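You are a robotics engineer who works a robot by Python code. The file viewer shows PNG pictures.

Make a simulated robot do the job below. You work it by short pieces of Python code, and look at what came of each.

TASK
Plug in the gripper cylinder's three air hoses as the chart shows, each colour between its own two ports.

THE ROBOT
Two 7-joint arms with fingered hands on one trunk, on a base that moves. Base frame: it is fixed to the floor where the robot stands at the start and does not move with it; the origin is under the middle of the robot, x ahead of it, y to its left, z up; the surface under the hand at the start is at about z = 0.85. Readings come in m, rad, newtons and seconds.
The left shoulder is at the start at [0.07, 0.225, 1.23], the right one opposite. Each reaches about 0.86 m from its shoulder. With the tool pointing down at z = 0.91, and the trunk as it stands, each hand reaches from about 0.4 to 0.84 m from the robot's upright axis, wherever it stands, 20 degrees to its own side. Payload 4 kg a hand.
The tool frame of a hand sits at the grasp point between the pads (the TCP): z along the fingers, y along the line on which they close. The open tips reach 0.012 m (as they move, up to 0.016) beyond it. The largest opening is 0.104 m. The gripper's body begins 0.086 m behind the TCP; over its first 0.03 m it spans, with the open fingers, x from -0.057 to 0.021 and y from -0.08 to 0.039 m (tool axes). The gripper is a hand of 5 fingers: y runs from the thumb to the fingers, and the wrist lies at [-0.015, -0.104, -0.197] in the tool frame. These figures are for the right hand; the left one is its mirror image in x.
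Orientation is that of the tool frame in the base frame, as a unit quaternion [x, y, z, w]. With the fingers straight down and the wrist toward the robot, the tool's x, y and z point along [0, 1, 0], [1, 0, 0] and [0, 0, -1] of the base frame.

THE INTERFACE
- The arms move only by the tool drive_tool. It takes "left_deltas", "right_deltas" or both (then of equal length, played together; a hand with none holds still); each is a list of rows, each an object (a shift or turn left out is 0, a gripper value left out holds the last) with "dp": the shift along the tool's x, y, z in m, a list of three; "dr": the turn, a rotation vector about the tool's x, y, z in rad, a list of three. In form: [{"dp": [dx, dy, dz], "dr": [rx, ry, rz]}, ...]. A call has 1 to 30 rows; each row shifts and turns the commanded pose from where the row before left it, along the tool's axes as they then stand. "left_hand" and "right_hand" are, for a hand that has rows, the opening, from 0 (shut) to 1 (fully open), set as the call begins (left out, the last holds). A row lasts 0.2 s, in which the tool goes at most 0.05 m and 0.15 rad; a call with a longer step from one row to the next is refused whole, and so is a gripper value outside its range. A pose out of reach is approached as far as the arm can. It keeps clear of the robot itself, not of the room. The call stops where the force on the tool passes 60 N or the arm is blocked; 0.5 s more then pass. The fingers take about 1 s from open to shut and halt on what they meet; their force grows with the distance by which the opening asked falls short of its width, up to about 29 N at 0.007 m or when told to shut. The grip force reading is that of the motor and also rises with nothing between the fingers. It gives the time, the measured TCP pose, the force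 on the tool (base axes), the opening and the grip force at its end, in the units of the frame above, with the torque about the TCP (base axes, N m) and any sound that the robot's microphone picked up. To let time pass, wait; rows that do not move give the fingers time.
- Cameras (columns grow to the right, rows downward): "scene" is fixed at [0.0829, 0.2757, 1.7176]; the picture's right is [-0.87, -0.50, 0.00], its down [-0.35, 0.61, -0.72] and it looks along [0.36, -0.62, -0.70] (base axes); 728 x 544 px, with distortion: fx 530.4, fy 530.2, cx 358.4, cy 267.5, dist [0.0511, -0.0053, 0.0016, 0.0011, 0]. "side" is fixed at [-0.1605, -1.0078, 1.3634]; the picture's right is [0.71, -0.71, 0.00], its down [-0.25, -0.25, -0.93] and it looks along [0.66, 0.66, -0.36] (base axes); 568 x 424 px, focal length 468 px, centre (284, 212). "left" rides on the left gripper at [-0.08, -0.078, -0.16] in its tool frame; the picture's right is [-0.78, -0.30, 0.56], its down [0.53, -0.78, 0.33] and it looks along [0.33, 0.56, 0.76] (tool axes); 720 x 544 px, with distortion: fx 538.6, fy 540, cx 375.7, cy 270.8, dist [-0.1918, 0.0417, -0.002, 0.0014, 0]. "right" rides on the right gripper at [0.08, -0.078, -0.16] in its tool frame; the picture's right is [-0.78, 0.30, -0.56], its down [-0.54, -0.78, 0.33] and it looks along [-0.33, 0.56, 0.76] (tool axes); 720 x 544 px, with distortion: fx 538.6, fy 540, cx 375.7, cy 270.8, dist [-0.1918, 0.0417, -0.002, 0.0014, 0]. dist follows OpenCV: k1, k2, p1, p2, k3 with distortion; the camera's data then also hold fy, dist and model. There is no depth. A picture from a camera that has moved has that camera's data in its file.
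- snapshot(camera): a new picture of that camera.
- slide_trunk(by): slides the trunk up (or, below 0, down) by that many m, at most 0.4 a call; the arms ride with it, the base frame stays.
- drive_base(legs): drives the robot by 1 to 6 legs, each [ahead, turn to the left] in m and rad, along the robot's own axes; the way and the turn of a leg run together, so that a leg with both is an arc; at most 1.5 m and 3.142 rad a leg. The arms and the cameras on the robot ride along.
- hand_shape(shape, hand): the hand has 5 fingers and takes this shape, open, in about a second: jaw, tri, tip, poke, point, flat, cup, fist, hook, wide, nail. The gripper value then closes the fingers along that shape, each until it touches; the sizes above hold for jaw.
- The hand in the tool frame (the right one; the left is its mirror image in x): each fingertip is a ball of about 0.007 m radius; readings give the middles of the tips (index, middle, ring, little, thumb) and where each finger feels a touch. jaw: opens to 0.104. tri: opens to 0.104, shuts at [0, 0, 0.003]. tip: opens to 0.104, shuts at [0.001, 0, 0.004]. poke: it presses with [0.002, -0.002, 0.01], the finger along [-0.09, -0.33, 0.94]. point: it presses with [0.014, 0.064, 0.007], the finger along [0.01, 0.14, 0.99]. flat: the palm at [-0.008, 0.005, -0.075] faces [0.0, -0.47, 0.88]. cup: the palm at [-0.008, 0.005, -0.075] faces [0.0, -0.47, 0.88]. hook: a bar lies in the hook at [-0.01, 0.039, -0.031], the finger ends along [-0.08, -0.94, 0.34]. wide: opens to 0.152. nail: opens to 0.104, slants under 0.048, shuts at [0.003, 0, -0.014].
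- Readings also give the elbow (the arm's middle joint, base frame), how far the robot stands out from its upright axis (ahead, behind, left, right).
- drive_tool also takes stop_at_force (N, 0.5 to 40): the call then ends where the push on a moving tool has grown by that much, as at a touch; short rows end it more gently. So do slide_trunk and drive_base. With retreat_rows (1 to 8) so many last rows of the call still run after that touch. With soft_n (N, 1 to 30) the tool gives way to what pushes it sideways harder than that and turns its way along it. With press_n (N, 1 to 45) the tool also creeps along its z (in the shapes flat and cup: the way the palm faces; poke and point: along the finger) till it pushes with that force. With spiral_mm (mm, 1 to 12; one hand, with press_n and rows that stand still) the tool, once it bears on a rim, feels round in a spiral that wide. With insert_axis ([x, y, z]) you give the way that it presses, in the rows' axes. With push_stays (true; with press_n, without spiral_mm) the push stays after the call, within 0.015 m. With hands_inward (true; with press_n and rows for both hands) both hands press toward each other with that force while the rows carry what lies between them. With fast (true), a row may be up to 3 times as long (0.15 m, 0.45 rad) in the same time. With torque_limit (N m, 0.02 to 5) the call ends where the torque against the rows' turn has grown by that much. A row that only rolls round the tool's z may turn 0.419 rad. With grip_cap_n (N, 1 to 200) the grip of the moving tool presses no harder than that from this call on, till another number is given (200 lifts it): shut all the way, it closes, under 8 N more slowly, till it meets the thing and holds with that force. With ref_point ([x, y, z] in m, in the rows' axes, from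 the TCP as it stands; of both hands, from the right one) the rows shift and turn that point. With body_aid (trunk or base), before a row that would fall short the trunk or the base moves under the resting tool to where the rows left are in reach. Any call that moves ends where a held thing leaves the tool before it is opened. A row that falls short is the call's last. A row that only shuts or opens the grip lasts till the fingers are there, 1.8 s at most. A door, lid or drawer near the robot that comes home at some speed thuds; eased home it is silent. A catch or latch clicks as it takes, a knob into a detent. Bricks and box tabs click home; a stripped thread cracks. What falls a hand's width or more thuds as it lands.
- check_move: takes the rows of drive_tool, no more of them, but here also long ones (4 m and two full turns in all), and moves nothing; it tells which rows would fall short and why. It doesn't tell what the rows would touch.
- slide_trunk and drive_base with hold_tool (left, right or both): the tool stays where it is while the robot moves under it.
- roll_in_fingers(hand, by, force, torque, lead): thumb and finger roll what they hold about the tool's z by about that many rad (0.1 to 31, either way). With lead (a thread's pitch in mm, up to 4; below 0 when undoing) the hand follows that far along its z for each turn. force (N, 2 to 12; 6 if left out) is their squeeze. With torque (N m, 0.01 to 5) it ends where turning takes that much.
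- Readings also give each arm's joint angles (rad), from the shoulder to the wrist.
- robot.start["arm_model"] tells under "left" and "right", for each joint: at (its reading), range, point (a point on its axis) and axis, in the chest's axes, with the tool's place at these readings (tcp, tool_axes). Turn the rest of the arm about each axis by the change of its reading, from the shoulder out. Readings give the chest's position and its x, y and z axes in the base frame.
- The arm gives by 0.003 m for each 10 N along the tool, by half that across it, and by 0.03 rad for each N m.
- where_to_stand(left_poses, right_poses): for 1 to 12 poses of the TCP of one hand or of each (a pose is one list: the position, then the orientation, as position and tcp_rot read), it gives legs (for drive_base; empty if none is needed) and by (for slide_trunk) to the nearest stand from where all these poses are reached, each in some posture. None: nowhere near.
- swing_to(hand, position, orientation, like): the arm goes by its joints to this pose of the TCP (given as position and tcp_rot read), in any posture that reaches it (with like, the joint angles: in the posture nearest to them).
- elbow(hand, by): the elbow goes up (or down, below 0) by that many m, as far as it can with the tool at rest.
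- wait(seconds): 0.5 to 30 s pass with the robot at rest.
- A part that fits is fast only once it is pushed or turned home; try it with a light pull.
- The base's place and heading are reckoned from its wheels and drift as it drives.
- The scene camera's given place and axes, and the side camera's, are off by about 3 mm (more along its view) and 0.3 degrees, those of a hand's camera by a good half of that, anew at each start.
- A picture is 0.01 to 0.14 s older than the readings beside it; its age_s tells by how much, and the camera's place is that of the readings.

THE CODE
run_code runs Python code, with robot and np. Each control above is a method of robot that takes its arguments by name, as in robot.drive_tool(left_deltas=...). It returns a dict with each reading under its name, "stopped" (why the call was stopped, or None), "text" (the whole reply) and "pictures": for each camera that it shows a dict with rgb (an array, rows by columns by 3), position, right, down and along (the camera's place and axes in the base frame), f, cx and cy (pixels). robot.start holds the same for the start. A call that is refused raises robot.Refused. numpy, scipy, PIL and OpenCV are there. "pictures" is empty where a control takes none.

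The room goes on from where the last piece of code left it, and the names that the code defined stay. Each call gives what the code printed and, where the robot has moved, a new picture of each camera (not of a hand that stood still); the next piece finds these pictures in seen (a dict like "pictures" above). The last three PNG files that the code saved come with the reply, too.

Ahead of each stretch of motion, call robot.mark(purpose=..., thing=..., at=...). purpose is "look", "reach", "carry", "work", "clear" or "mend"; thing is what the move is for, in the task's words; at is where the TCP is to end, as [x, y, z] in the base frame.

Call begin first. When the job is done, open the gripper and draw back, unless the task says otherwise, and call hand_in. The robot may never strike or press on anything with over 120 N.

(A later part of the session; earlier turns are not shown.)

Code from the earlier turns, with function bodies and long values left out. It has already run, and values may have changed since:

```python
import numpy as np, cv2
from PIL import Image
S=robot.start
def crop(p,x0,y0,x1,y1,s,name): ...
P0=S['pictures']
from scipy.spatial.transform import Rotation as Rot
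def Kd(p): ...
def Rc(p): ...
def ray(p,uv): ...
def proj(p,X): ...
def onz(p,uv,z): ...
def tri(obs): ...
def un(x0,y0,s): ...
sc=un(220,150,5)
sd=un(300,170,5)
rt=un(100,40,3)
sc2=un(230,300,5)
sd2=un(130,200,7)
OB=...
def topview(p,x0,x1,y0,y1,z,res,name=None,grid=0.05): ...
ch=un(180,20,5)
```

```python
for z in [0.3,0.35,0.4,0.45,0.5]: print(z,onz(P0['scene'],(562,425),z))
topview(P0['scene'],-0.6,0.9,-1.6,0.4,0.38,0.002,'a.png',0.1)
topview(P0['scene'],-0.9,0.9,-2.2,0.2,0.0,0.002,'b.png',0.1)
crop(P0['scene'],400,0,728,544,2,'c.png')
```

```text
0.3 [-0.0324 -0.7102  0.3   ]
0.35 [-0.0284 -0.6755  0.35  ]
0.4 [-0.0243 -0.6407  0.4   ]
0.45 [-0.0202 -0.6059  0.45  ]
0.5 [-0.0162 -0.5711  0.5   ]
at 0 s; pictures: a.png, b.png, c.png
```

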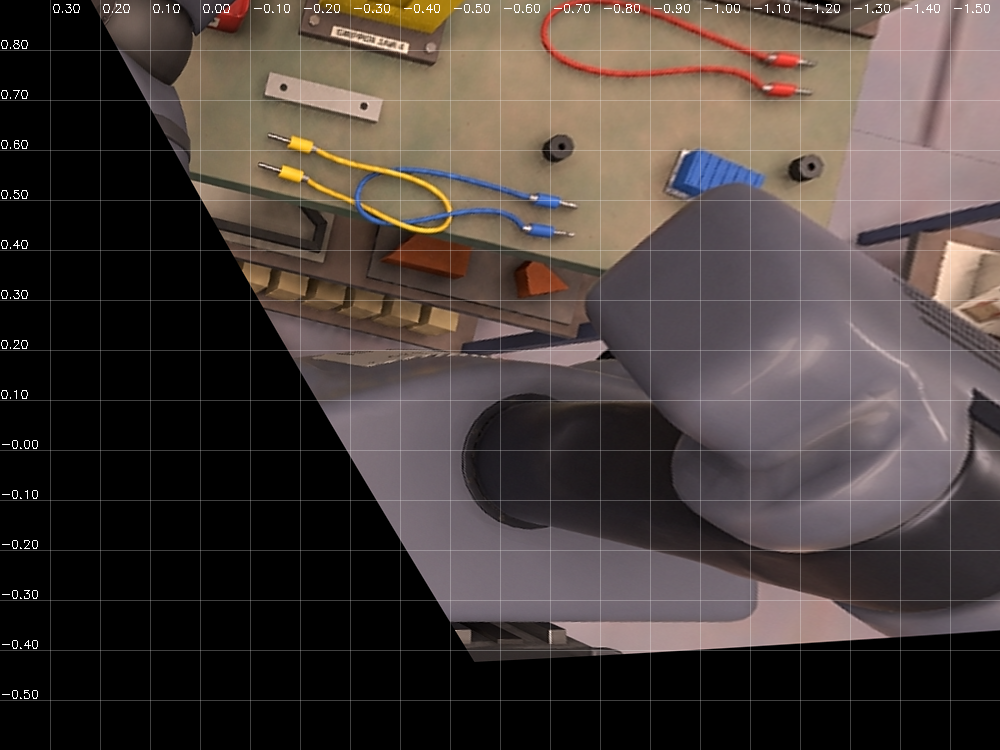

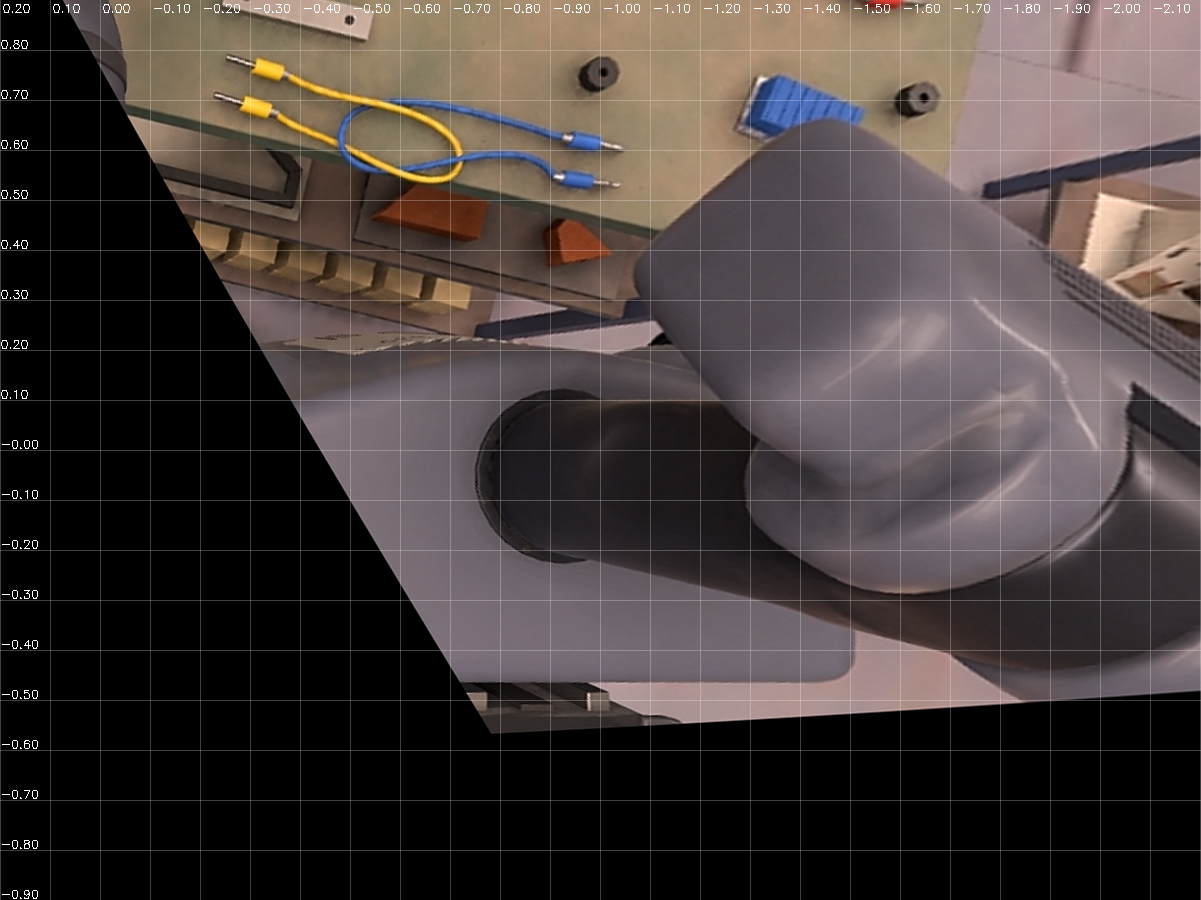

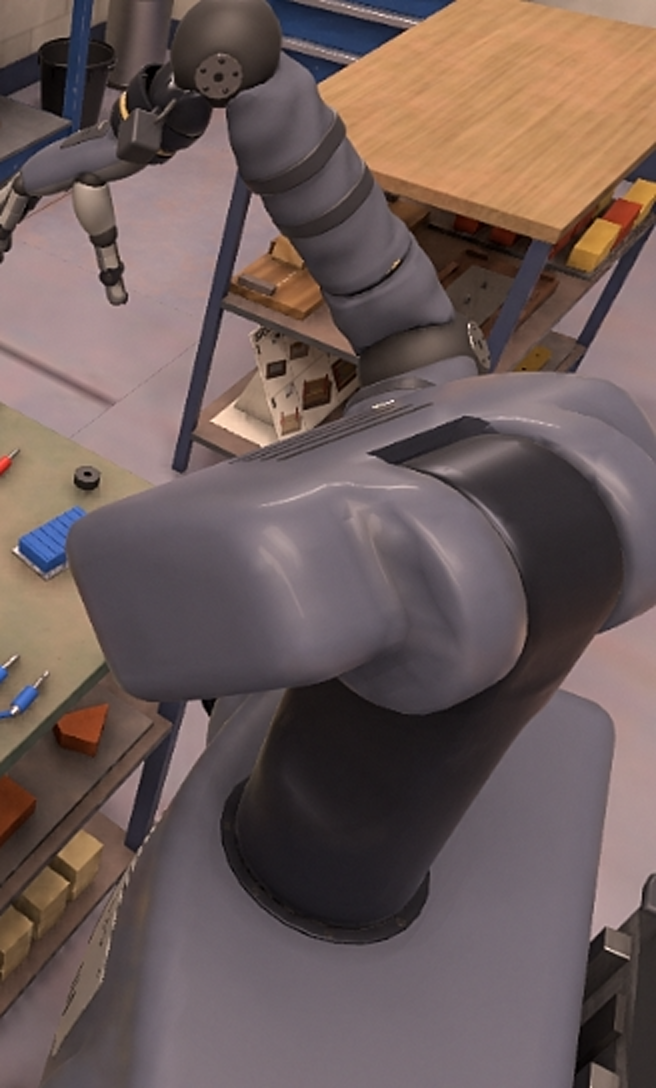

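```python
AM=S['arm_model']
def fk(side,q,full=False):
    m=AM[side];R=np.eye(3);t=np.zeros(3);pts=[];axs=[]
    for i in range(7):
        p=np.array(m['point'][i]);a=np.array(m['axis'][i]);a=a/np.linalg.norm(a)
        pts.append(R@p+t);axs.append(R@a)
        Ri=Rot.from_rotvec(a*(q[i]-m['at'][i])).as_matrix()
        t=R@(p-Ri@p)+t;R=R@Ri
    T=np.array(m['tool_axes']).T
    out=(R@np.array(m['tcp'])+t,R@T)
    return out+(np.array(pts),np.array(axs)) if full else out
def ik(side,pos,R,q0,chest=np.array([0.002,0,1.23]),head=0,it=80,margin=0.06):
    Rz=Rot.from_euler('z',head).as_matrix()
    pos=Rz.T@(np.array(pos)-chest);R=Rz.T@R
    rg=np.array(AM[side]['range']);q=np.array(q0,float);mid=rg.mean(1);hw=(rg[:,1]-rg[:,0])/2
    for k in range(it):
        p,Rm,pts,axs=fk(side,q,True)
        e=np.r_[pos-p,0.3*Rot.from_matrix(R@Rm.T).as_rotvec()]
        J=np.vstack([np.cross(axs,p-pts).T,0.3*axs.T])
        Jp=J.T@np.linalg.inv(J@J.T+1e-4*np.eye(6))
        g=-((q-mid)/hw)**5*0.15 if k<it-15 else np.zeros(7)
        dq=Jp@e+(np.eye(7)-Jp@J)@g
        n=np.abs(dq).max()
        if n>0.3:dq*=0.3/n
        q=np.clip(q+dq,rg[:,0]+margin,rg[:,1]-margin)
    p,Rm,pts,axs=fk(side,q,True)
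    return q,np.linalg.norm(pos-p),np.linalg.norm(Rot.from_matrix(R@Rm.T).as_rotvec()),Rz@pts[3]+chest,Rz@pts[5]+chest
def gripR(side,yaw,tilt,index=True,roll=0):
    # plug tip direction = yaw (deg); tool z leans toward the tip by tilt (deg)
    a=np.array([np.cos(np.radians(yaw)),np.sin(np.radians(yaw)),0]);dn=np.array([0,0,-1.])
    t=np.radians(tilt);z=dn*np.cos(t)+a*np.sin(t);f=a*np.cos(t)-dn*np.sin(t)
    x=f*(1 if (side=='right')==index else -1)
    R=np.array([x,np.cross(z,x),z]).T
    return Rot.from_rotvec(a*np.radians(roll)).as_matrix()@R
def quat(R): return Rot.from_matrix(R).as_quat()
PORT={'AIR':[0.6586,-0.3304,0.908],'P':[0.6366,-0.4246,0.908],'A':[0.6277,-0.4652,0.908],'B':[0.6174,-0.5055,0.908],'GRIP':[0.5975,-0.5906,0.908],'OPEN':[0.5687,-0.7147,0.908]}
YAW=-13.2;NV=np.array([np.cos(np.radians(YAW)),np.sin(np.radians(YAW)),0])
PL={'R1':([0.528,-0.645,0.868],-95),'R2':([0.490,-0.641,0.868],-95),'B1':([0.348,-0.341,0.868],-98),'B2':([0.310,-0.334,0.868],-97),'Y1':([0.419,-0.025,0.868],72),'Y2':([0.381,-0.013,0.868],71)}
for side in ['right','left']:
  for index in [True,False]:
    print(side,index)
    for k,(p,y) in list(PL.items())+[(k,(np.array(v)-0.018*NV,YAW)) for k,v in PORT.items()]:
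        best=None
        for q0 in [AM[side]['at'],[0.8,0.8,0,1.3,0,-1,0],[0.8,1.2,0,1.3,1,-1,2],[0.8,1.2,0,1.3,-1,-1,-2]]:
            r=ik(side,p,gripR(side,y,15 if index else 35,index),q0)
            if best is None or r[1]+.3*r[2]<best[1]+.3*best[2]-1e-4:best=r
        print('  ',k,np.round(best[0],2),'err %.3f %.3f'%best[1:3],best[3].round(2),best[4].round(2))
```

```text
right True
   R1 [ 1.22  0.52  0.68  0.09 -0.97 -1.77  2.7 ] err 0.044 0.065 [ 0.34 -0.4   1.15] [ 0.59 -0.56  1.06]
   R2 [ 1.1   0.44  0.84  0.39 -1.12 -1.84  2.55] err 0.021 0.034 [ 0.34 -0.38  1.11] [ 0.58 -0.57  1.06]
   B1 [ 1.31  1.   -1.78  1.79  1.73 -1.75 -2.11] err 0.000 0.000 [ 0.26 -0.49  1.18] [ 0.46 -0.29  1.05]
   B2 [ 1.25  1.07 -1.75  1.94  1.69 -1.74 -2.03] err 0.000 0.000 [ 0.24 -0.5   1.17] [ 0.42 -0.28  1.05]
   Y1 [ 0.03  0.06 -0.68  2.17 -0.35 -1.59  0.99] err 0.000 0.000 [ 0.1  -0.23  0.9 ] [ 0.3  -0.06  1.05]
   Y2 [ 0.14  0.22 -0.94  2.24 -0.32 -1.72  1.29] err 0.000 0.000 [ 0.13 -0.28  0.91] [ 0.26 -0.04  1.05]
   AIR [ 0.74 -0.16  0.19  1.23 -0.94 -1.71  1.58] err 0.000 0.000 [ 0.31 -0.18  1.  ] [ 0.6  -0.21  1.09]
   P [ 0.71 -0.08  0.36  1.32 -0.92 -1.61  1.4 ] err 0.000 0.000 [ 0.3  -0.21  0.99] [ 0.58 -0.3   1.09]
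   A [ 0.72 -0.03  0.44  1.32 -0.91 -1.56  1.33] err 0.000 0.000 [ 0.3  -0.22  0.99] [ 0.57 -0.34  1.09]
   B [ 0.71  0.69 -0.48  1.31  0.13 -1.78  1.92] err 0.000 0.000 [ 0.26 -0.43  1.04] [ 0.56 -0.38  1.09]
   GRIP [ 0.67  0.8  -0.38  1.23  0.18 -1.64  1.81] err 0.000 0.000 [ 0.23 -0.46  1.06] [ 0.54 -0.47  1.09]
   OPEN [ 0.69  0.86 -0.19  0.93  0.15 -1.38  1.56] err 0.000 0.000 [ 0.23 -0.47  1.07] [ 0.51 -0.59  1.09]
right False
   R1 [ 0.19  1.   -0.15  1.41  0.37 -0.92  0.05] err 0.000 0.000 [ 0.12 -0.5   1.06] [ 0.43 -0.54  1.04]
   R2 [-0.02  0.93  0.11  1.55  0.33 -0.97 -0.03] err 0.000 0.000 [ 0.09 -0.49  1.03] [ 0.39 -0.53  1.04]
   B1 [-0.3   0.49 -0.25  2.41 -0.43 -1.65  0.29] err 0.000 0.000 [ 0.   -0.38  0.94] [ 0.26 -0.23  1.04]
   B2 [-0.44  0.54 -0.28  2.45 -0.48 -1.64  0.36] err 0.015 0.044 [-0.03 -0.39  0.96] [ 0.22 -0.22  1.03]
   Y1 [ 0.77  0.56 -1.05  1.65  1.74 -1.4  -2.19] err 0.000 0.000 [ 0.28 -0.38  1.03] [ 0.49 -0.15  1.04]
   Y2 [ 0.7   0.58 -1.05  1.8   1.68 -1.34 -2.09] err 0.000 0.000 [ 0.26 -0.39  1.02] [ 0.45 -0.14  1.04]
   AIR [ 0.6   0.84 -0.53  1.45  1.38 -0.92 -1.42] err 0.000 0.000 [ 0.22 -0.46  1.05] [ 0.52 -0.4   1.08]
   P [ 0.49  0.89 -0.28  1.33  1.52 -1.06 -1.69] err 0.000 0.000 [ 0.19 -0.48  1.05] [ 0.5  -0.5   1.08]
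   A [ 0.47  0.9  -0.19  1.24  1.55 -1.13 -1.81] err 0.000 0.000 [ 0.18 -0.48  1.05] [ 0.49 -0.54  1.08]
   B [ 0.48  0.91 -0.12  1.14  1.58 -1.2  -1.92] err 0.000 0.000 [ 0.18 -0.48  1.06] [ 0.48 -0.58  1.08]
   GRIP [ 0.61  0.94 -0.08  0.8   1.6  -1.35 -2.19] err 0.000 0.000 [ 0.2  -0.49  1.08] [ 0.46 -0.67  1.08]
   OPEN [ 1.09  0.98 -0.22  0.11  1.47 -1.5  -2.63] err 0.041 0.022 [ 0.25 -0.5   1.16] [ 0.41 -0.75  1.09]
left True
   R1 [ 1.05 -0.34 -1.37  0.48  0.24 -1.4   1.61] err 0.621 0.814 [0.34 0.1  1.08] [ 0.55 -0.12  0.99]
   R2 [ 1.05 -0.34 -1.51  0.43  0.34 -1.36  1.65] err 0.643 0.842 [0.34 0.1  1.08] [ 0.54 -0.11  0.97]
   B1 [ 0.76 -0.34 -1.53  1.26  0.11 -1.46  1.6 ] err 0.106 0.147 [0.28 0.1  1.01] [ 0.3  -0.21  1.01]
   B2 [ 0.62 -0.34 -1.52  1.35 -0.03 -1.55  1.58] err 0.101 0.145 [0.25 0.1  0.98] [ 0.25 -0.21  1.  ]
   Y1 [ 1.25 -0.14 -1.68  1.04  1.7  -1.94 -2.11] err 0.000 0.000 [0.38 0.16 1.12] [ 0.5  -0.12  1.05]
   Y2 [ 1.05 -0.07 -1.43  1.26  1.48 -1.95 -1.97] err 0.035 0.159 [0.36 0.18 1.07] [ 0.46 -0.11  1.06]
   AIR [ 1.23 -0.34 -1.26  0.39  0.36 -1.91  2.54] err 0.377 0.484 [0.36 0.1  1.13] [ 0.6  -0.09  1.08]
   P [ 1.21 -0.34 -1.27  0.39  0.36 -1.95  2.64] err 0.479 0.582 [0.36 0.1  1.13] [ 0.6  -0.09  1.07]
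   A [ 1.21 -0.34 -1.28  0.39  0.36 -1.95  2.69] err 0.521 0.611 [0.36 0.1  1.13] [ 0.6  -0.09  1.07]
   B [ 1.2  -0.34 -1.29  0.39  0.36 -1.95  2.73] err 0.564 0.641 [0.36 0.1  1.12] [ 0.6  -0.09  1.06]
   GRIP [ 1.22 -0.34 -1.3   0.09  0.35 -1.82  2.75] err 0.746 0.847 [0.36 0.1  1.13] [ 0.63 -0.02  1.03]
   OPEN [ 0.96 -0.34 -0.61  0.39 -0.57 -1.95  2.67] err 0.847 0.801 [0.33 0.1  1.07] [ 0.59 -0.05  0.99]
left False
   R1 [ 1.48 -0.31 -2.48  0.39 -2.78 -0.95 -2.62] err 0.461 0.881 [0.38 0.11 1.18] [ 0.63 -0.04  1.08]
   R2 [ 1.45 -0.32 -2.49  0.39 -2.79 -0.95 -2.61] err 0.457 0.871 [0.38 0.11 1.18] [ 0.62 -0.04  1.07]
   B1 [ 1.49 -0.34 -2.51  0.63 -2.8  -1.17 -2.87] err 0.189 0.447 [0.38 0.1  1.19] [ 0.58 -0.08  1.04]
   B2 [ 1.6  -0.34 -2.51  0.89 -2.8  -0.99 -2.88] err 0.177 0.385 [0.38 0.1  1.22] [ 0.54 -0.09  1.04]
   Y1 [ 0.11 -0.21 -0.93  1.81 -0.85 -1.67  0.16] err 0.000 0.000 [0.12 0.14 0.91] [ 0.29 -0.09  1.04]
   Y2 [ 0.05 -0.14 -1.02  1.93 -0.87 -1.73  0.18] err 0.000 0.000 [0.1  0.16 0.91] [ 0.25 -0.07  1.04]
   AIR [ 1.28 -0.34 -1.15  0.09  1.54 -0.63 -1.65] err 0.247 0.262 [0.37 0.1  1.15] [ 0.64 -0.01  1.07]
   P [ 1.24 -0.34 -1.32  0.09  1.43 -0.56 -1.35] err 0.371 0.436 [0.36 0.1  1.14] [ 0.64 -0.02  1.05]
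   A [ 1.23 -0.34 -1.37  0.14  1.31 -0.57 -1.16] err 0.407 0.490 [0.36 0.1  1.13] [ 0.63 -0.03  1.04]
   B [ 1.23 -0.34 -1.27  0.09  1.17 -0.55 -1.13] err 0.476 0.555 [0.36 0.1  1.13] [ 0.63 -0.02  1.04]
   GRIP [ 1.21 -0.34 -1.3   0.11  0.94 -0.58 -0.83] err 0.585 0.701 [0.36 0.1  1.13] [ 0.63 -0.02  1.03]
   OPEN [ 1.2  -0.34 -1.41  0.09  0.79 -0.65 -0.53] err 0.750 0.899 [0.36 0.1  1.12] [ 0.63 -0.02  1.02]
at 0 s; pictures: none, as the robot has not moved
```

```python
robot.mark(purpose='reach',thing='red air hose',at=[0.528,-0.645,0.87])
r=robot.hand_shape(shape='tip',hand='right')
print(r['text'])
import shutil
print(shutil.which('gcc'),shutil.which('cc'),shutil.which('g++'))
```

```text
t: 0.9
left_position: [0.6117, -0.0003, 1.1675]
left_tcp_rot: [0.707, 0.707, -0.001, 0.001]
left_contact_force: [0.1, -0.2, 0.5]
left_torque: [0.02, 0.03, 0.01]
left_opening: 0.1034
left_gripper_force: 0.0
left_shape: jaw
left_fingertips: [[-0.0058, 0.0577, 0.0028], [0.0111, 0.0596, 0.0042], [0.0278, 0.0601, -0.0001], [0.0429, 0.0572, -0.0189], [0.0002, -0.0592, 0.0022]]
left_joint angles: [1.309, 0.023, -0.735, 1.466, 0.473, -1.939, 0.792]
left_elbow: [0.3938, 0.2196, 1.158]
right_position: [0.3831, -0.4756, 1.2445]
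right_tcp_rot: [0.707, 0.707, 0.0, 0.0]
right_contact_force: [0.0, 0.3, 0.2]
right_torque: [0.01, -0.01, 0.01]
right_opening: 0.1031
right_gripper_force: 0.0
right_shape: tip
right_fingertips: [[0.0013, 0.0576, 0.0028], [-0.0097, -0.0041, -0.0425], [-0.0252, -0.0082, -0.0496], [-0.0363, -0.009, -0.0551], [0.0001, -0.0594, 0.0023]]
right_joint angles: [0.093, 1.45, 0.773, 1.929, 1.55, -1.808, 0.281]
right_elbow: [0.0871, -0.5517, 1.2055]
trunk travel left (down, up): [-0.725, 0.215]
robot x, y, heading: [0.0028, 0.0002, 0.001]
stands out: [0.687, 0.27, 0.308, 0.617]
chest position: [0.0018, -0.0005, 1.2297]
chest axes: [[1.0, 0.0, -0.0001], [0.0, 1.0, 0.0002], [0.0001, -0.0002, 1.0]]
None None None
at 1 s; pictures: scene, side
```

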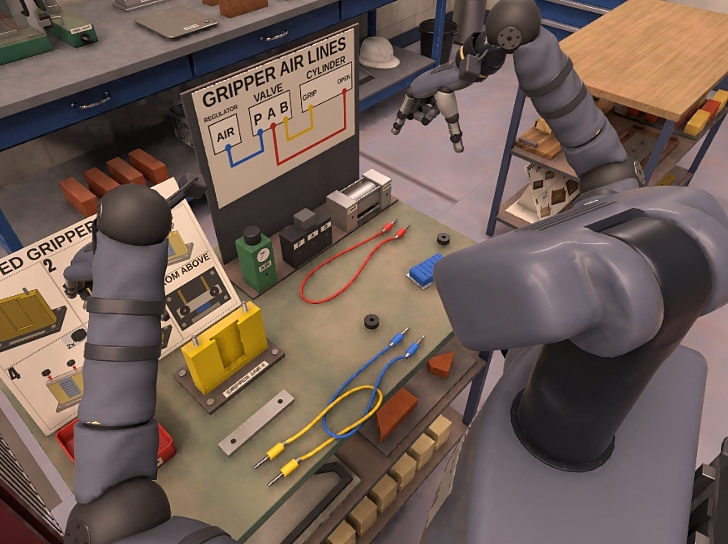

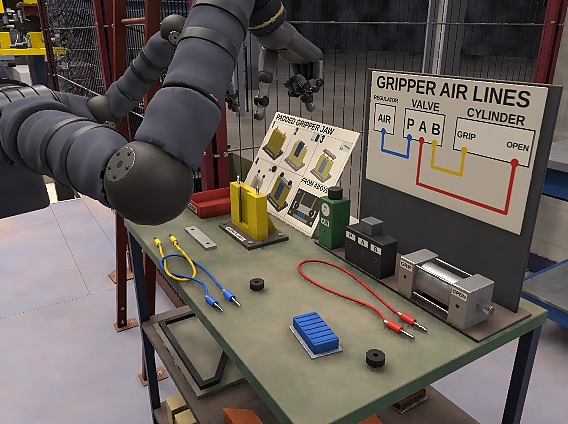

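```python
q0=[1.1,0.44,0.84,0.5,-1.12,-1.84,2.55]
for name in ['R1','R2']:
  p,y=PL[name]
  for dz in [0,-0.06,-0.12]:
    for tilt in [25,35]:
      for roll in [0,8,14,20]:
        R=gripR('right',y,tilt,True,-roll)
        best=None
        for q in [q0,[1.2,0.6,-1,0.6,1,-1.8,3.0],[1.2,0.7,0,0.6,0,-1.8,2.9]]:
            r=ik('right',p,R,q,chest=np.array([0.002,0,1.23+dz]),margin=0.03)
            if best is None or r[1]+.3*r[2]<best[1]+.3*best[2]-1e-4:best=r
        print(name,dz,tilt,roll,np.round(best[0],2),'err %.3f %.3f'%best[1:3],best[3].round(2),best[4].round(3),R[:,2].round(2))
```

```text
R1 0 25 0 [ 1.22  0.51 -0.14  0.06 -0.3  -1.75  2.85] err 0.036 0.045 [ 0.35 -0.38  1.15] [ 0.605 -0.534  1.054] [-0.04 -0.42 -0.91]
R1 0 25 8 [ 1.21  0.49 -0.21  0.06 -0.3  -1.84  2.79] err 0.054 0.079 [ 0.35 -0.38  1.14] [ 0.609 -0.522  1.048] [-0.16 -0.41 -0.9 ]
R1 0 25 14 [ 1.2   0.48 -0.25  0.06 -0.32 -1.84  2.74] err 0.056 0.150 [ 0.35 -0.37  1.14] [ 0.612 -0.513  1.042] [-0.26 -0.4  -0.88]
R1 0 25 20 [ 1.19  0.46 -0.28  0.06 -0.35 -1.85  2.69] err 0.057 0.224 [ 0.36 -0.37  1.14] [ 0.614 -0.504  1.035] [-0.35 -0.39 -0.85]
R1 0 35 0 [ 1.19  0.46 -0.12  0.06 -0.42 -1.73  2.97] err 0.031 0.045 [ 0.35 -0.37  1.14] [ 0.611 -0.509  1.034] [-0.05 -0.57 -0.82]
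R1 0 35 8 [ 1.18  0.45 -0.22  0.06 -0.39 -1.81  2.91] err 0.049 0.064 [ 0.36 -0.36  1.13] [ 0.614 -0.499  1.027] [-0.16 -0.56 -0.81]
R1 0 35 14 [ 1.17  0.44 -0.27  0.06 -0.4  -1.84  2.86] err 0.056 0.109 [ 0.36 -0.36  1.13] [ 0.616 -0.491  1.02 ] [-0.25 -0.55 -0.79]
R1 0 35 20 [ 1.16  0.42 -0.3   0.06 -0.43 -1.85  2.8 ] err 0.057 0.175 [ 0.36 -0.36  1.13] [ 0.617 -0.483  1.013] [-0.33 -0.55 -0.77]
R1 -0.06 25 0 [ 1.31  0.52 -0.12  0.06 -0.38 -1.83  2.8 ] err 0.025 0.032 [ 0.36 -0.39  1.12] [ 0.616 -0.54   1.047] [-0.04 -0.42 -0.91]
R1 -0.06 25 8 [ 1.3   0.47  0.76  0.06 -1.3  -1.89  2.74] err 0.044 0.067 [ 0.35 -0.39  1.11] [ 0.62  -0.527  1.035] [-0.16 -0.41 -0.9 ]
R1 -0.06 25 14 [ 1.29  0.45  0.74  0.06 -1.32 -1.94  2.7 ] err 0.056 0.095 [ 0.36 -0.38  1.1 ] [ 0.624 -0.517  1.027] [-0.26 -0.4  -0.88]
R1 -0.06 25 20 [ 1.28  0.44  0.72  0.06 -1.36 -1.95  2.65] err 0.060 0.152 [ 0.36 -0.38  1.1 ] [ 0.626 -0.508  1.018] [-0.35 -0.39 -0.85]
R1 -0.06 35 0 [ 1.28  0.47 -0.06  0.06 -0.54 -1.8   2.92] err 0.019 0.026 [ 0.36 -0.37  1.11] [ 0.624 -0.516  1.026] [-0.05 -0.57 -0.82]
R1 -0.06 35 8 [ 1.27  0.46 -0.2   0.06 -0.47 -1.85  2.85] err 0.029 0.076 [ 0.36 -0.37  1.1 ] [ 0.627 -0.506  1.018] [-0.16 -0.56 -0.81]
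R1 -0.06 35 14 [ 1.26  0.42  0.68  0.06 -1.37 -1.91  2.8 ] err 0.049 0.075 [ 0.36 -0.37  1.09] [ 0.628 -0.497  1.007] [-0.25 -0.55 -0.79]
R1 -0.06 35 20 [ 1.24  0.4   0.65  0.06 -1.4  -1.95  2.74] err 0.059 0.102 [ 0.36 -0.37  1.09] [ 0.63  -0.488  0.998] [-0.33 -0.55 -0.77]
R1 -0.12 25 0 [ 1.42  0.5   0.83  0.06 -1.39 -1.89  2.74] err 0.018 0.025 [ 0.35 -0.4   1.08] [ 0.623 -0.544  1.042] [-0.04 -0.42 -0.91]
R1 -0.12 25 8 [ 1.4   0.48  0.76  0.06 -1.38 -1.95  2.68] err 0.033 0.063 [ 0.36 -0.39  1.08] [ 0.629 -0.531  1.031] [-0.16 -0.41 -0.9 ]
R1 -0.12 25 14 [ 1.39  0.46  0.74  0.06 -1.41 -1.97  2.63] err 0.037 0.119 [ 0.36 -0.38  1.07] [ 0.633 -0.522  1.021] [-0.26 -0.4  -0.88]
R1 -0.12 25 20 [ 1.37  0.45  0.7   0.06 -1.45 -1.98  2.57] err 0.040 0.178 [ 0.36 -0.38  1.07] [ 0.636 -0.512  1.01 ] [-0.35 -0.39 -0.85]
R1 -0.12 35 0 [ 1.39  0.46  0.82  0.06 -1.49 -1.85  2.85] err 0.010 0.013 [ 0.36 -0.38  1.07] [ 0.633 -0.522  1.022] [-0.05 -0.57 -0.82]
R1 -0.12 35 8 [ 1.37  0.44  0.7   0.06 -1.43 -1.92  2.79] err 0.027 0.040 [ 0.36 -0.38  1.07] [ 0.636 -0.511  1.01 ] [-0.16 -0.56 -0.81]
R1 -0.12 35 14 [ 1.35  0.43  0.67  0.06 -1.45 -1.96  2.73] err 0.036 0.069 [ 0.36 -0.37  1.06] [ 0.639 -0.502  1.   ] [-0.25 -0.55 -0.79]
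R1 -0.12 35 20 [ 1.33  0.42  0.64  0.06 -1.48 -1.97  2.66] err 0.039 0.118 [ 0.36 -0.37  1.06] [ 0.641 -0.494  0.99 ] [-0.33 -0.55 -0.77]
R2 0 25 0 [ 1.2   0.5   0.93  0.06 -1.36 -1.73  2.83] err 0.010 0.011 [ 0.34 -0.4   1.14] [ 0.593 -0.547  1.043] [-0.04 -0.42 -0.91]
R2 0 25 8 [ 1.18  0.51 -0.14  0.06 -0.35 -1.84  2.8 ] err 0.028 0.042 [ 0.35 -0.38  1.14] [ 0.598 -0.535  1.036] [-0.16 -0.41 -0.9 ]
R2 0 25 14 [ 1.17  0.5  -0.2   0.06 -0.35 -1.85  2.75] err 0.031 0.109 [ 0.35 -0.38  1.14] [ 0.601 -0.526  1.03 ] [-0.26 -0.4  -0.88]
R2 0 25 20 [ 1.16  0.45  0.76  0.06 -1.31 -1.93  2.71] err 0.058 0.090 [ 0.35 -0.38  1.13] [ 0.602 -0.515  1.018] [-0.35 -0.39 -0.85]
R2 0 35 0 [ 1.12  0.4   0.88  0.22 -1.41 -1.71  2.89] err 0.005 0.007 [ 0.35 -0.37  1.11] [ 0.6   -0.522  1.022] [-0.05 -0.57 -0.82]
R2 0 35 8 [ 1.14  0.47 -0.06  0.09 -0.54 -1.82  2.91] err 0.022 0.033 [ 0.35 -0.37  1.12] [ 0.603 -0.512  1.015] [-0.16 -0.56 -0.81]
R2 0 35 14 [ 1.14  0.46 -0.2   0.06 -0.46 -1.85  2.87] err 0.031 0.068 [ 0.35 -0.37  1.12] [ 0.604 -0.504  1.008] [-0.25 -0.55 -0.79]
R2 0 35 20 [ 1.13  0.42  0.7   0.06 -1.37 -1.9   2.81] err 0.049 0.074 [ 0.35 -0.37  1.12] [ 0.604 -0.495  0.997] [-0.33 -0.55 -0.77]
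R2 -0.06 25 0 [ 1.24  0.4   1.1   0.34 -1.61 -1.8   2.63] err 0.000 0.000 [ 0.36 -0.37  1.08] [ 0.602 -0.553  1.04 ] [-0.04 -0.42 -0.91]
R2 -0.06 25 8 [ 1.29  0.5   0.86  0.06 -1.41 -1.89  2.73] err 0.017 0.023 [ 0.35 -0.4   1.1 ] [ 0.61  -0.543  1.028] [-0.16 -0.41 -0.9 ]
R2 -0.06 25 14 [ 1.27  0.48  0.79  0.06 -1.39 -1.95  2.69] err 0.030 0.047 [ 0.35 -0.39  1.1 ] [ 0.613 -0.533  1.019] [-0.26 -0.4  -0.88]
R2 -0.06 25 20 [ 1.26  0.46  0.76  0.06 -1.42 -1.97  2.64] err 0.034 0.102 [ 0.35 -0.38  1.09] [ 0.615 -0.524  1.009] [-0.35 -0.39 -0.85]
R2 -0.06 35 0 [ 1.17  0.29  1.08  0.5  -1.69 -1.74  2.68] err 0.000 0.000 [ 0.36 -0.33  1.06] [ 0.605 -0.525  1.021] [-0.05 -0.57 -0.82]
R2 -0.06 35 8 [ 1.26  0.46  0.84  0.06 -1.51 -1.86  2.85] err 0.009 0.011 [ 0.35 -0.38  1.09] [ 0.616 -0.521  1.007] [-0.16 -0.56 -0.81]
R2 -0.06 35 14 [ 1.24  0.44  0.74  0.06 -1.45 -1.91  2.8 ] err 0.021 0.031 [ 0.35 -0.38  1.09] [ 0.618 -0.512  0.998] [-0.25 -0.55 -0.79]
R2 -0.06 35 20 [ 1.22  0.43  0.69  0.06 -1.45 -1.96  2.74] err 0.032 0.054 [ 0.35 -0.37  1.08] [ 0.619 -0.504  0.988] [-0.33 -0.55 -0.77]
R2 -0.12 25 0 [ 1.33  0.31  1.2   0.53 -1.8  -1.82  2.48] err 0.000 0.000 [ 0.37 -0.34  1.04] [ 0.602 -0.553  1.04 ] [-0.04 -0.42 -0.91]
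R2 -0.12 25 8 [ 1.41  0.52  0.94  0.06 -1.58 -1.97  2.69] err 0.010 0.031 [ 0.35 -0.4   1.08] [ 0.615 -0.556  1.032] [-0.16 -0.41 -0.9 ]
R2 -0.12 25 14 [ 1.38  0.49  0.85  0.06 -1.55 -1.98  2.62] err 0.011 0.072 [ 0.35 -0.39  1.07] [ 0.622 -0.54   1.015] [-0.26 -0.4  -0.88]
R2 -0.12 25 20 [ 1.35  0.48  0.79  0.06 -1.55 -1.98  2.57] err 0.012 0.141 [ 0.36 -0.39  1.06] [ 0.625 -0.53   1.003] [-0.35 -0.39 -0.85]
R2 -0.12 35 0 [ 1.25  0.22  1.12  0.66 -1.82 -1.76  2.53] err 0.000 0.000 [ 0.38 -0.32  1.02] [ 0.605 -0.525  1.021] [-0.05 -0.57 -0.82]
R2 -0.12 35 8 [ 1.29  0.38  0.95  0.29 -1.71 -1.91  2.66] err 0.000 0.000 [ 0.36 -0.36  1.04] [ 0.625 -0.527  1.005] [-0.16 -0.56 -0.81]
R2 -0.12 35 14 [ 1.34  0.46  0.8   0.06 -1.6  -1.98  2.72] err 0.010 0.015 [ 0.36 -0.38  1.06] [ 0.629 -0.52   0.994] [-0.25 -0.55 -0.79]
R2 -0.12 35 20 [ 1.32  0.44  0.74  0.06 -1.59 -1.98  2.66] err 0.011 0.077 [ 0.36 -0.38  1.05] [ 0.63  -0.512  0.982] [-0.33 -0.55 -0.77]
at 1 s; pictures: none, as the robot has not moved
```

```python
for name in ['R1','R2']:
  p,y=PL[name]
  for dz in [0,-0.06,-0.10]:
    for tilt in [25,35]:
      for roll in [5,10,15]:
        R=gripR('right',y,tilt,True,roll)
        best=None
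        for q in [q0,[1.2,0.6,-1,0.6,1,-1.8,3.0],[1.2,0.7,0,0.6,0,-1.8,2.9]]:
            r=ik('right',p,R,q,chest=np.array([0.002,0,1.23+dz]),margin=0.03)
            if best is None or r[1]+.3*r[2]<best[1]+.3*best[2]-1e-4:best=r
        print(name,dz,tilt,roll,np.round(best[0],2),'err %.3f %.3f'%best[1:3],best[3].round(2),best[4].round(3),R[:,2].round(2))
print(robot.where_to_stand(right_poses=[list(PL['R1'][0])+list(quat(gripR('right',-95,30)))]))
print(robot.where_to_stand(right_poses=[list(PL['R1'][0])+list(quat(gripR('right',-95,30,True,10)))]))
```

```text
R1 0 25 5 [ 1.22  0.52 -0.06  0.06 -0.33 -1.69  2.88] err 0.024 0.029 [ 0.35 -0.39  1.15] [ 0.602 -0.541  1.057] [ 0.04 -0.43 -0.9 ]
R1 0 25 10 [ 1.23  0.5   0.92  0.06 -1.27 -1.61  2.89] err 0.012 0.012 [ 0.34 -0.4   1.15] [ 0.597 -0.548  1.057] [ 0.12 -0.43 -0.89]
R1 0 25 15 [ 1.18  0.41  1.09  0.32 -1.39 -1.56  2.78] err 0.000 0.000 [ 0.35 -0.37  1.12] [ 0.592 -0.553  1.062] [ 0.2  -0.44 -0.88]
R1 0 35 5 [ 1.2   0.45  0.81  0.06 -1.31 -1.65  2.97] err 0.021 0.050 [ 0.35 -0.38  1.14] [ 0.608 -0.517  1.034] [ 0.02 -0.58 -0.82]
R1 0 35 10 [ 1.05  0.43  0.36  0.35 -0.78 -1.7   2.95] err 0.011 0.016 [ 0.34 -0.37  1.1 ] [ 0.603 -0.52   1.04 ] [ 0.09 -0.58 -0.81]
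R1 0 35 15 [ 1.13  0.33  1.05  0.38 -1.46 -1.53  2.91] err 0.000 0.000 [ 0.35 -0.35  1.11] [ 0.6   -0.525  1.043] [ 0.16 -0.59 -0.79]
R1 -0.06 25 5 [ 1.32  0.53  0.03  0.06 -0.48 -1.78  2.83] err 0.013 0.016 [ 0.35 -0.39  1.12] [ 0.613 -0.547  1.052] [ 0.04 -0.43 -0.9 ]
R1 -0.06 25 10 [ 1.3   0.46  1.01  0.2  -1.43 -1.7   2.77] err 0.000 0.000 [ 0.35 -0.39  1.1 ] [ 0.609 -0.555  1.056] [ 0.12 -0.43 -0.89]
R1 -0.06 25 15 [ 1.25  0.3   1.21  0.57 -1.57 -1.62  2.6 ] err 0.000 0.000 [ 0.37 -0.34  1.08] [ 0.592 -0.553  1.062] [ 0.2  -0.44 -0.88]
R1 -0.06 35 5 [ 1.17  0.45  0.28  0.3  -0.8  -1.82  2.87] err 0.009 0.015 [ 0.35 -0.37  1.07] [ 0.619 -0.523  1.031] [ 0.02 -0.58 -0.82]
R1 -0.06 35 10 [ 1.22  0.33  1.03  0.39 -1.55 -1.66  2.82] err 0.000 0.000 [ 0.36 -0.35  1.07] [ 0.615 -0.527  1.037] [ 0.09 -0.58 -0.81]
R1 -0.06 35 15 [ 1.19  0.23  1.13  0.63 -1.59 -1.58  2.73] err 0.000 0.000 [ 0.37 -0.32  1.06] [ 0.6   -0.525  1.043] [ 0.16 -0.59 -0.79]
R1 -0.1 25 5 [ 1.33  0.66 -0.94  0.3   0.49 -1.94  2.89] err 0.010 0.016 [ 0.34 -0.41  1.08] [ 0.616 -0.551  1.054] [ 0.04 -0.43 -0.9 ]
R1 -0.1 25 10 [ 1.34  0.37  1.13  0.41 -1.6  -1.74  2.63] err 0.000 0.000 [ 0.37 -0.36  1.07] [ 0.609 -0.555  1.056] [ 0.12 -0.43 -0.89]
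R1 -0.1 25 15 [ 1.32  0.27  1.23  0.65 -1.65 -1.65  2.53] err 0.000 0.000 [ 0.38 -0.33  1.06] [ 0.592 -0.553  1.062] [ 0.2  -0.44 -0.88]
R1 -0.1 35 5 [ 1.35  0.45  0.86  0.13 -1.48 -1.78  2.88] err 0.001 0.002 [ 0.36 -0.38  1.08] [ 0.628 -0.527  1.03 ] [ 0.02 -0.58 -0.82]
R1 -0.1 35 10 [ 1.27  0.28  1.08  0.53 -1.65 -1.69  2.71] err 0.000 0.000 [ 0.37 -0.33  1.05] [ 0.615 -0.527  1.037] [ 0.09 -0.58 -0.81]
R1 -0.1 35 15 [ 1.24  0.2   1.14  0.71 -1.65 -1.61  2.65] err 0.000 0.000 [ 0.38 -0.31  1.04] [ 0.6   -0.525  1.043] [ 0.16 -0.59 -0.79]
R2 0 25 5 [ 1.14  0.38  1.12  0.36 -1.5  -1.67  2.7 ] err 0.000 0.000 [ 0.35 -0.37  1.11] [ 0.587 -0.552  1.049] [ 0.04 -0.43 -0.9 ]
R2 0 25 10 [ 1.12  0.27  1.24  0.63 -1.56 -1.59  2.58] err 0.000 0.000 [ 0.36 -0.33  1.1 ] [ 0.571 -0.551  1.056] [ 0.12 -0.43 -0.89]
R2 0 25 15 [ 1.11  0.2   1.29  0.8  -1.54 -1.51  2.51] err 0.000 0.000 [ 0.36 -0.31  1.09] [ 0.554 -0.549  1.062] [ 0.2  -0.44 -0.88]
R2 0 35 5 [ 1.08  0.3   1.08  0.46 -1.57 -1.63  2.8 ] err 0.000 0.000 [ 0.35 -0.34  1.09] [ 0.591 -0.524  1.03 ] [ 0.02 -0.58 -0.82]
R2 0 35 10 [ 1.06  0.21  1.15  0.67 -1.58 -1.56  2.72] err 0.000 0.000 [ 0.35 -0.31  1.08] [ 0.577 -0.523  1.037] [ 0.09 -0.58 -0.81]
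R2 0 35 15 [ 1.04  0.15  1.19  0.82 -1.55 -1.48  2.67] err 0.000 0.000 [ 0.35 -0.29  1.07] [ 0.562 -0.521  1.043] [ 0.16 -0.59 -0.79]
R2 -0.06 25 5 [ 1.23  0.28  1.23  0.61 -1.7  -1.7   2.52] err 0.000 0.000 [ 0.37 -0.33  1.07] [ 0.587 -0.552  1.049] [ 0.04 -0.43 -0.9 ]
R2 -0.06 25 10 [ 1.22  0.21  1.28  0.78 -1.68 -1.63  2.46] err 0.000 0.000 [ 0.37 -0.31  1.07] [ 0.571 -0.551  1.056] [ 0.12 -0.43 -0.89]
R2 -0.06 25 15 [ 1.21  0.16  1.31  0.92 -1.64 -1.56  2.4 ] err 0.000 0.000 [ 0.38 -0.29  1.06] [ 0.554 -0.549  1.062] [ 0.2  -0.44 -0.88]
R2 -0.06 35 5 [ 1.15  0.21  1.14  0.69 -1.7  -1.66  2.62] err 0.000 0.000 [ 0.37 -0.31  1.05] [ 0.591 -0.524  1.029] [ 0.02 -0.58 -0.82]
R2 -0.06 35 10 [ 1.14  0.15  1.17  0.83 -1.67 -1.59  2.58] err 0.000 0.000 [ 0.37 -0.29  1.04] [ 0.577 -0.523  1.037] [ 0.09 -0.58 -0.81]
R2 -0.06 35 15 [ 1.13  0.1   1.2   0.95 -1.63 -1.53  2.55] err 0.000 0.000 [ 0.37 -0.28  1.04] [ 0.562 -0.521  1.043] [ 0.16 -0.59 -0.79]
R2 -0.1 25 5 [ 1.29  0.25  1.25  0.69 -1.78 -1.73  2.44] err 0.000 0.000 [ 0.38 -0.32  1.05] [ 0.587 -0.552  1.049] [ 0.04 -0.43 -0.9 ]
R2 -0.1 25 10 [ 1.29  0.19  1.28  0.84 -1.75 -1.65  2.39] err 0.000 0.000 [ 0.38 -0.3   1.05] [ 0.571 -0.551  1.056] [ 0.12 -0.43 -0.89]
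R2 -0.1 25 15 [ 1.29  0.14  1.31  0.96 -1.71 -1.59  2.35] err 0.000 0.000 [ 0.38 -0.29  1.04] [ 0.554 -0.549  1.062] [ 0.2  -0.44 -0.88]
R2 -0.1 35 5 [ 1.21  0.18  1.15  0.77 -1.77 -1.68  2.54] err 0.000 0.000 [ 0.38 -0.3   1.02] [ 0.591 -0.524  1.029] [ 0.02 -0.58 -0.82]
R2 -0.1 35 10 [ 1.2   0.13  1.17  0.9  -1.73 -1.62  2.51] err 0.000 0.000 [ 0.38 -0.29  1.02] [ 0.577 -0.523  1.037] [ 0.09 -0.58 -0.81]
R2 -0.1 35 15 [ 1.19  0.09  1.19  1.01 -1.68 -1.56  2.48] err 0.000 0.000 [ 0.38 -0.27  1.02] [ 0.562 -0.521  1.043] [ 0.16 -0.59 -0.79]
{'stopped': None, 'text': 'legs: [[0.0, -1.571], [0.225, 0.0], [0.0, 2.094]]\nby: -0.1', 'legs': [[0.0, -1.571], [0.225, 0.0], [0.0, 2.094]], 'by': -0.1, 'pictures': {}}
{'stopped': None, 'text': 'legs: [[0.0, -1.571], [0.225, 0.0], [0.0, 1.833]]\nby: -0.1', 'legs': [[0.0, -1.571], [0.225, 0.0], [0.0, 1.833]], 'by': -0.1, 'pictures': {}}
at 1 s; pictures: scene, side
```

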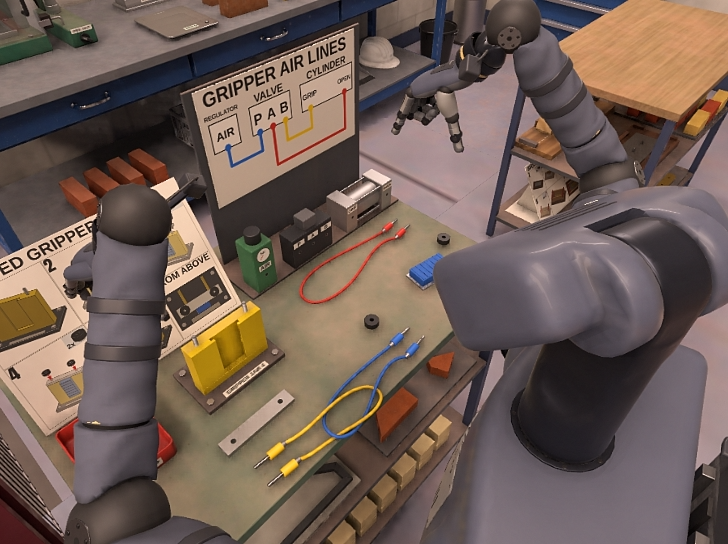

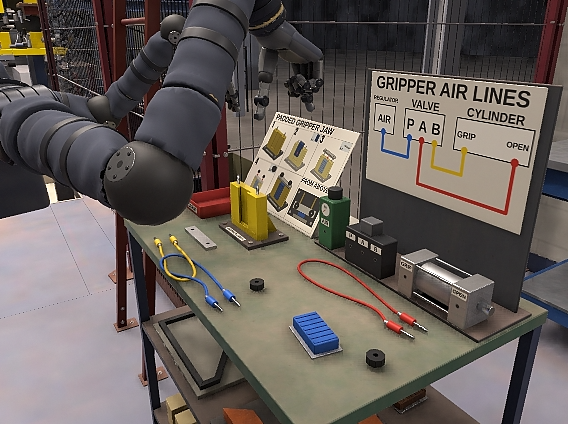

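```python
from scipy.spatial.transform import Slerp
last=robot.snapshot(camera='right')
print(last.keys())
```

```text
dict_keys(['stopped', 'text', 'taken', 'pictures'])
at 1 s; pictures: none, as the robot has not moved
```

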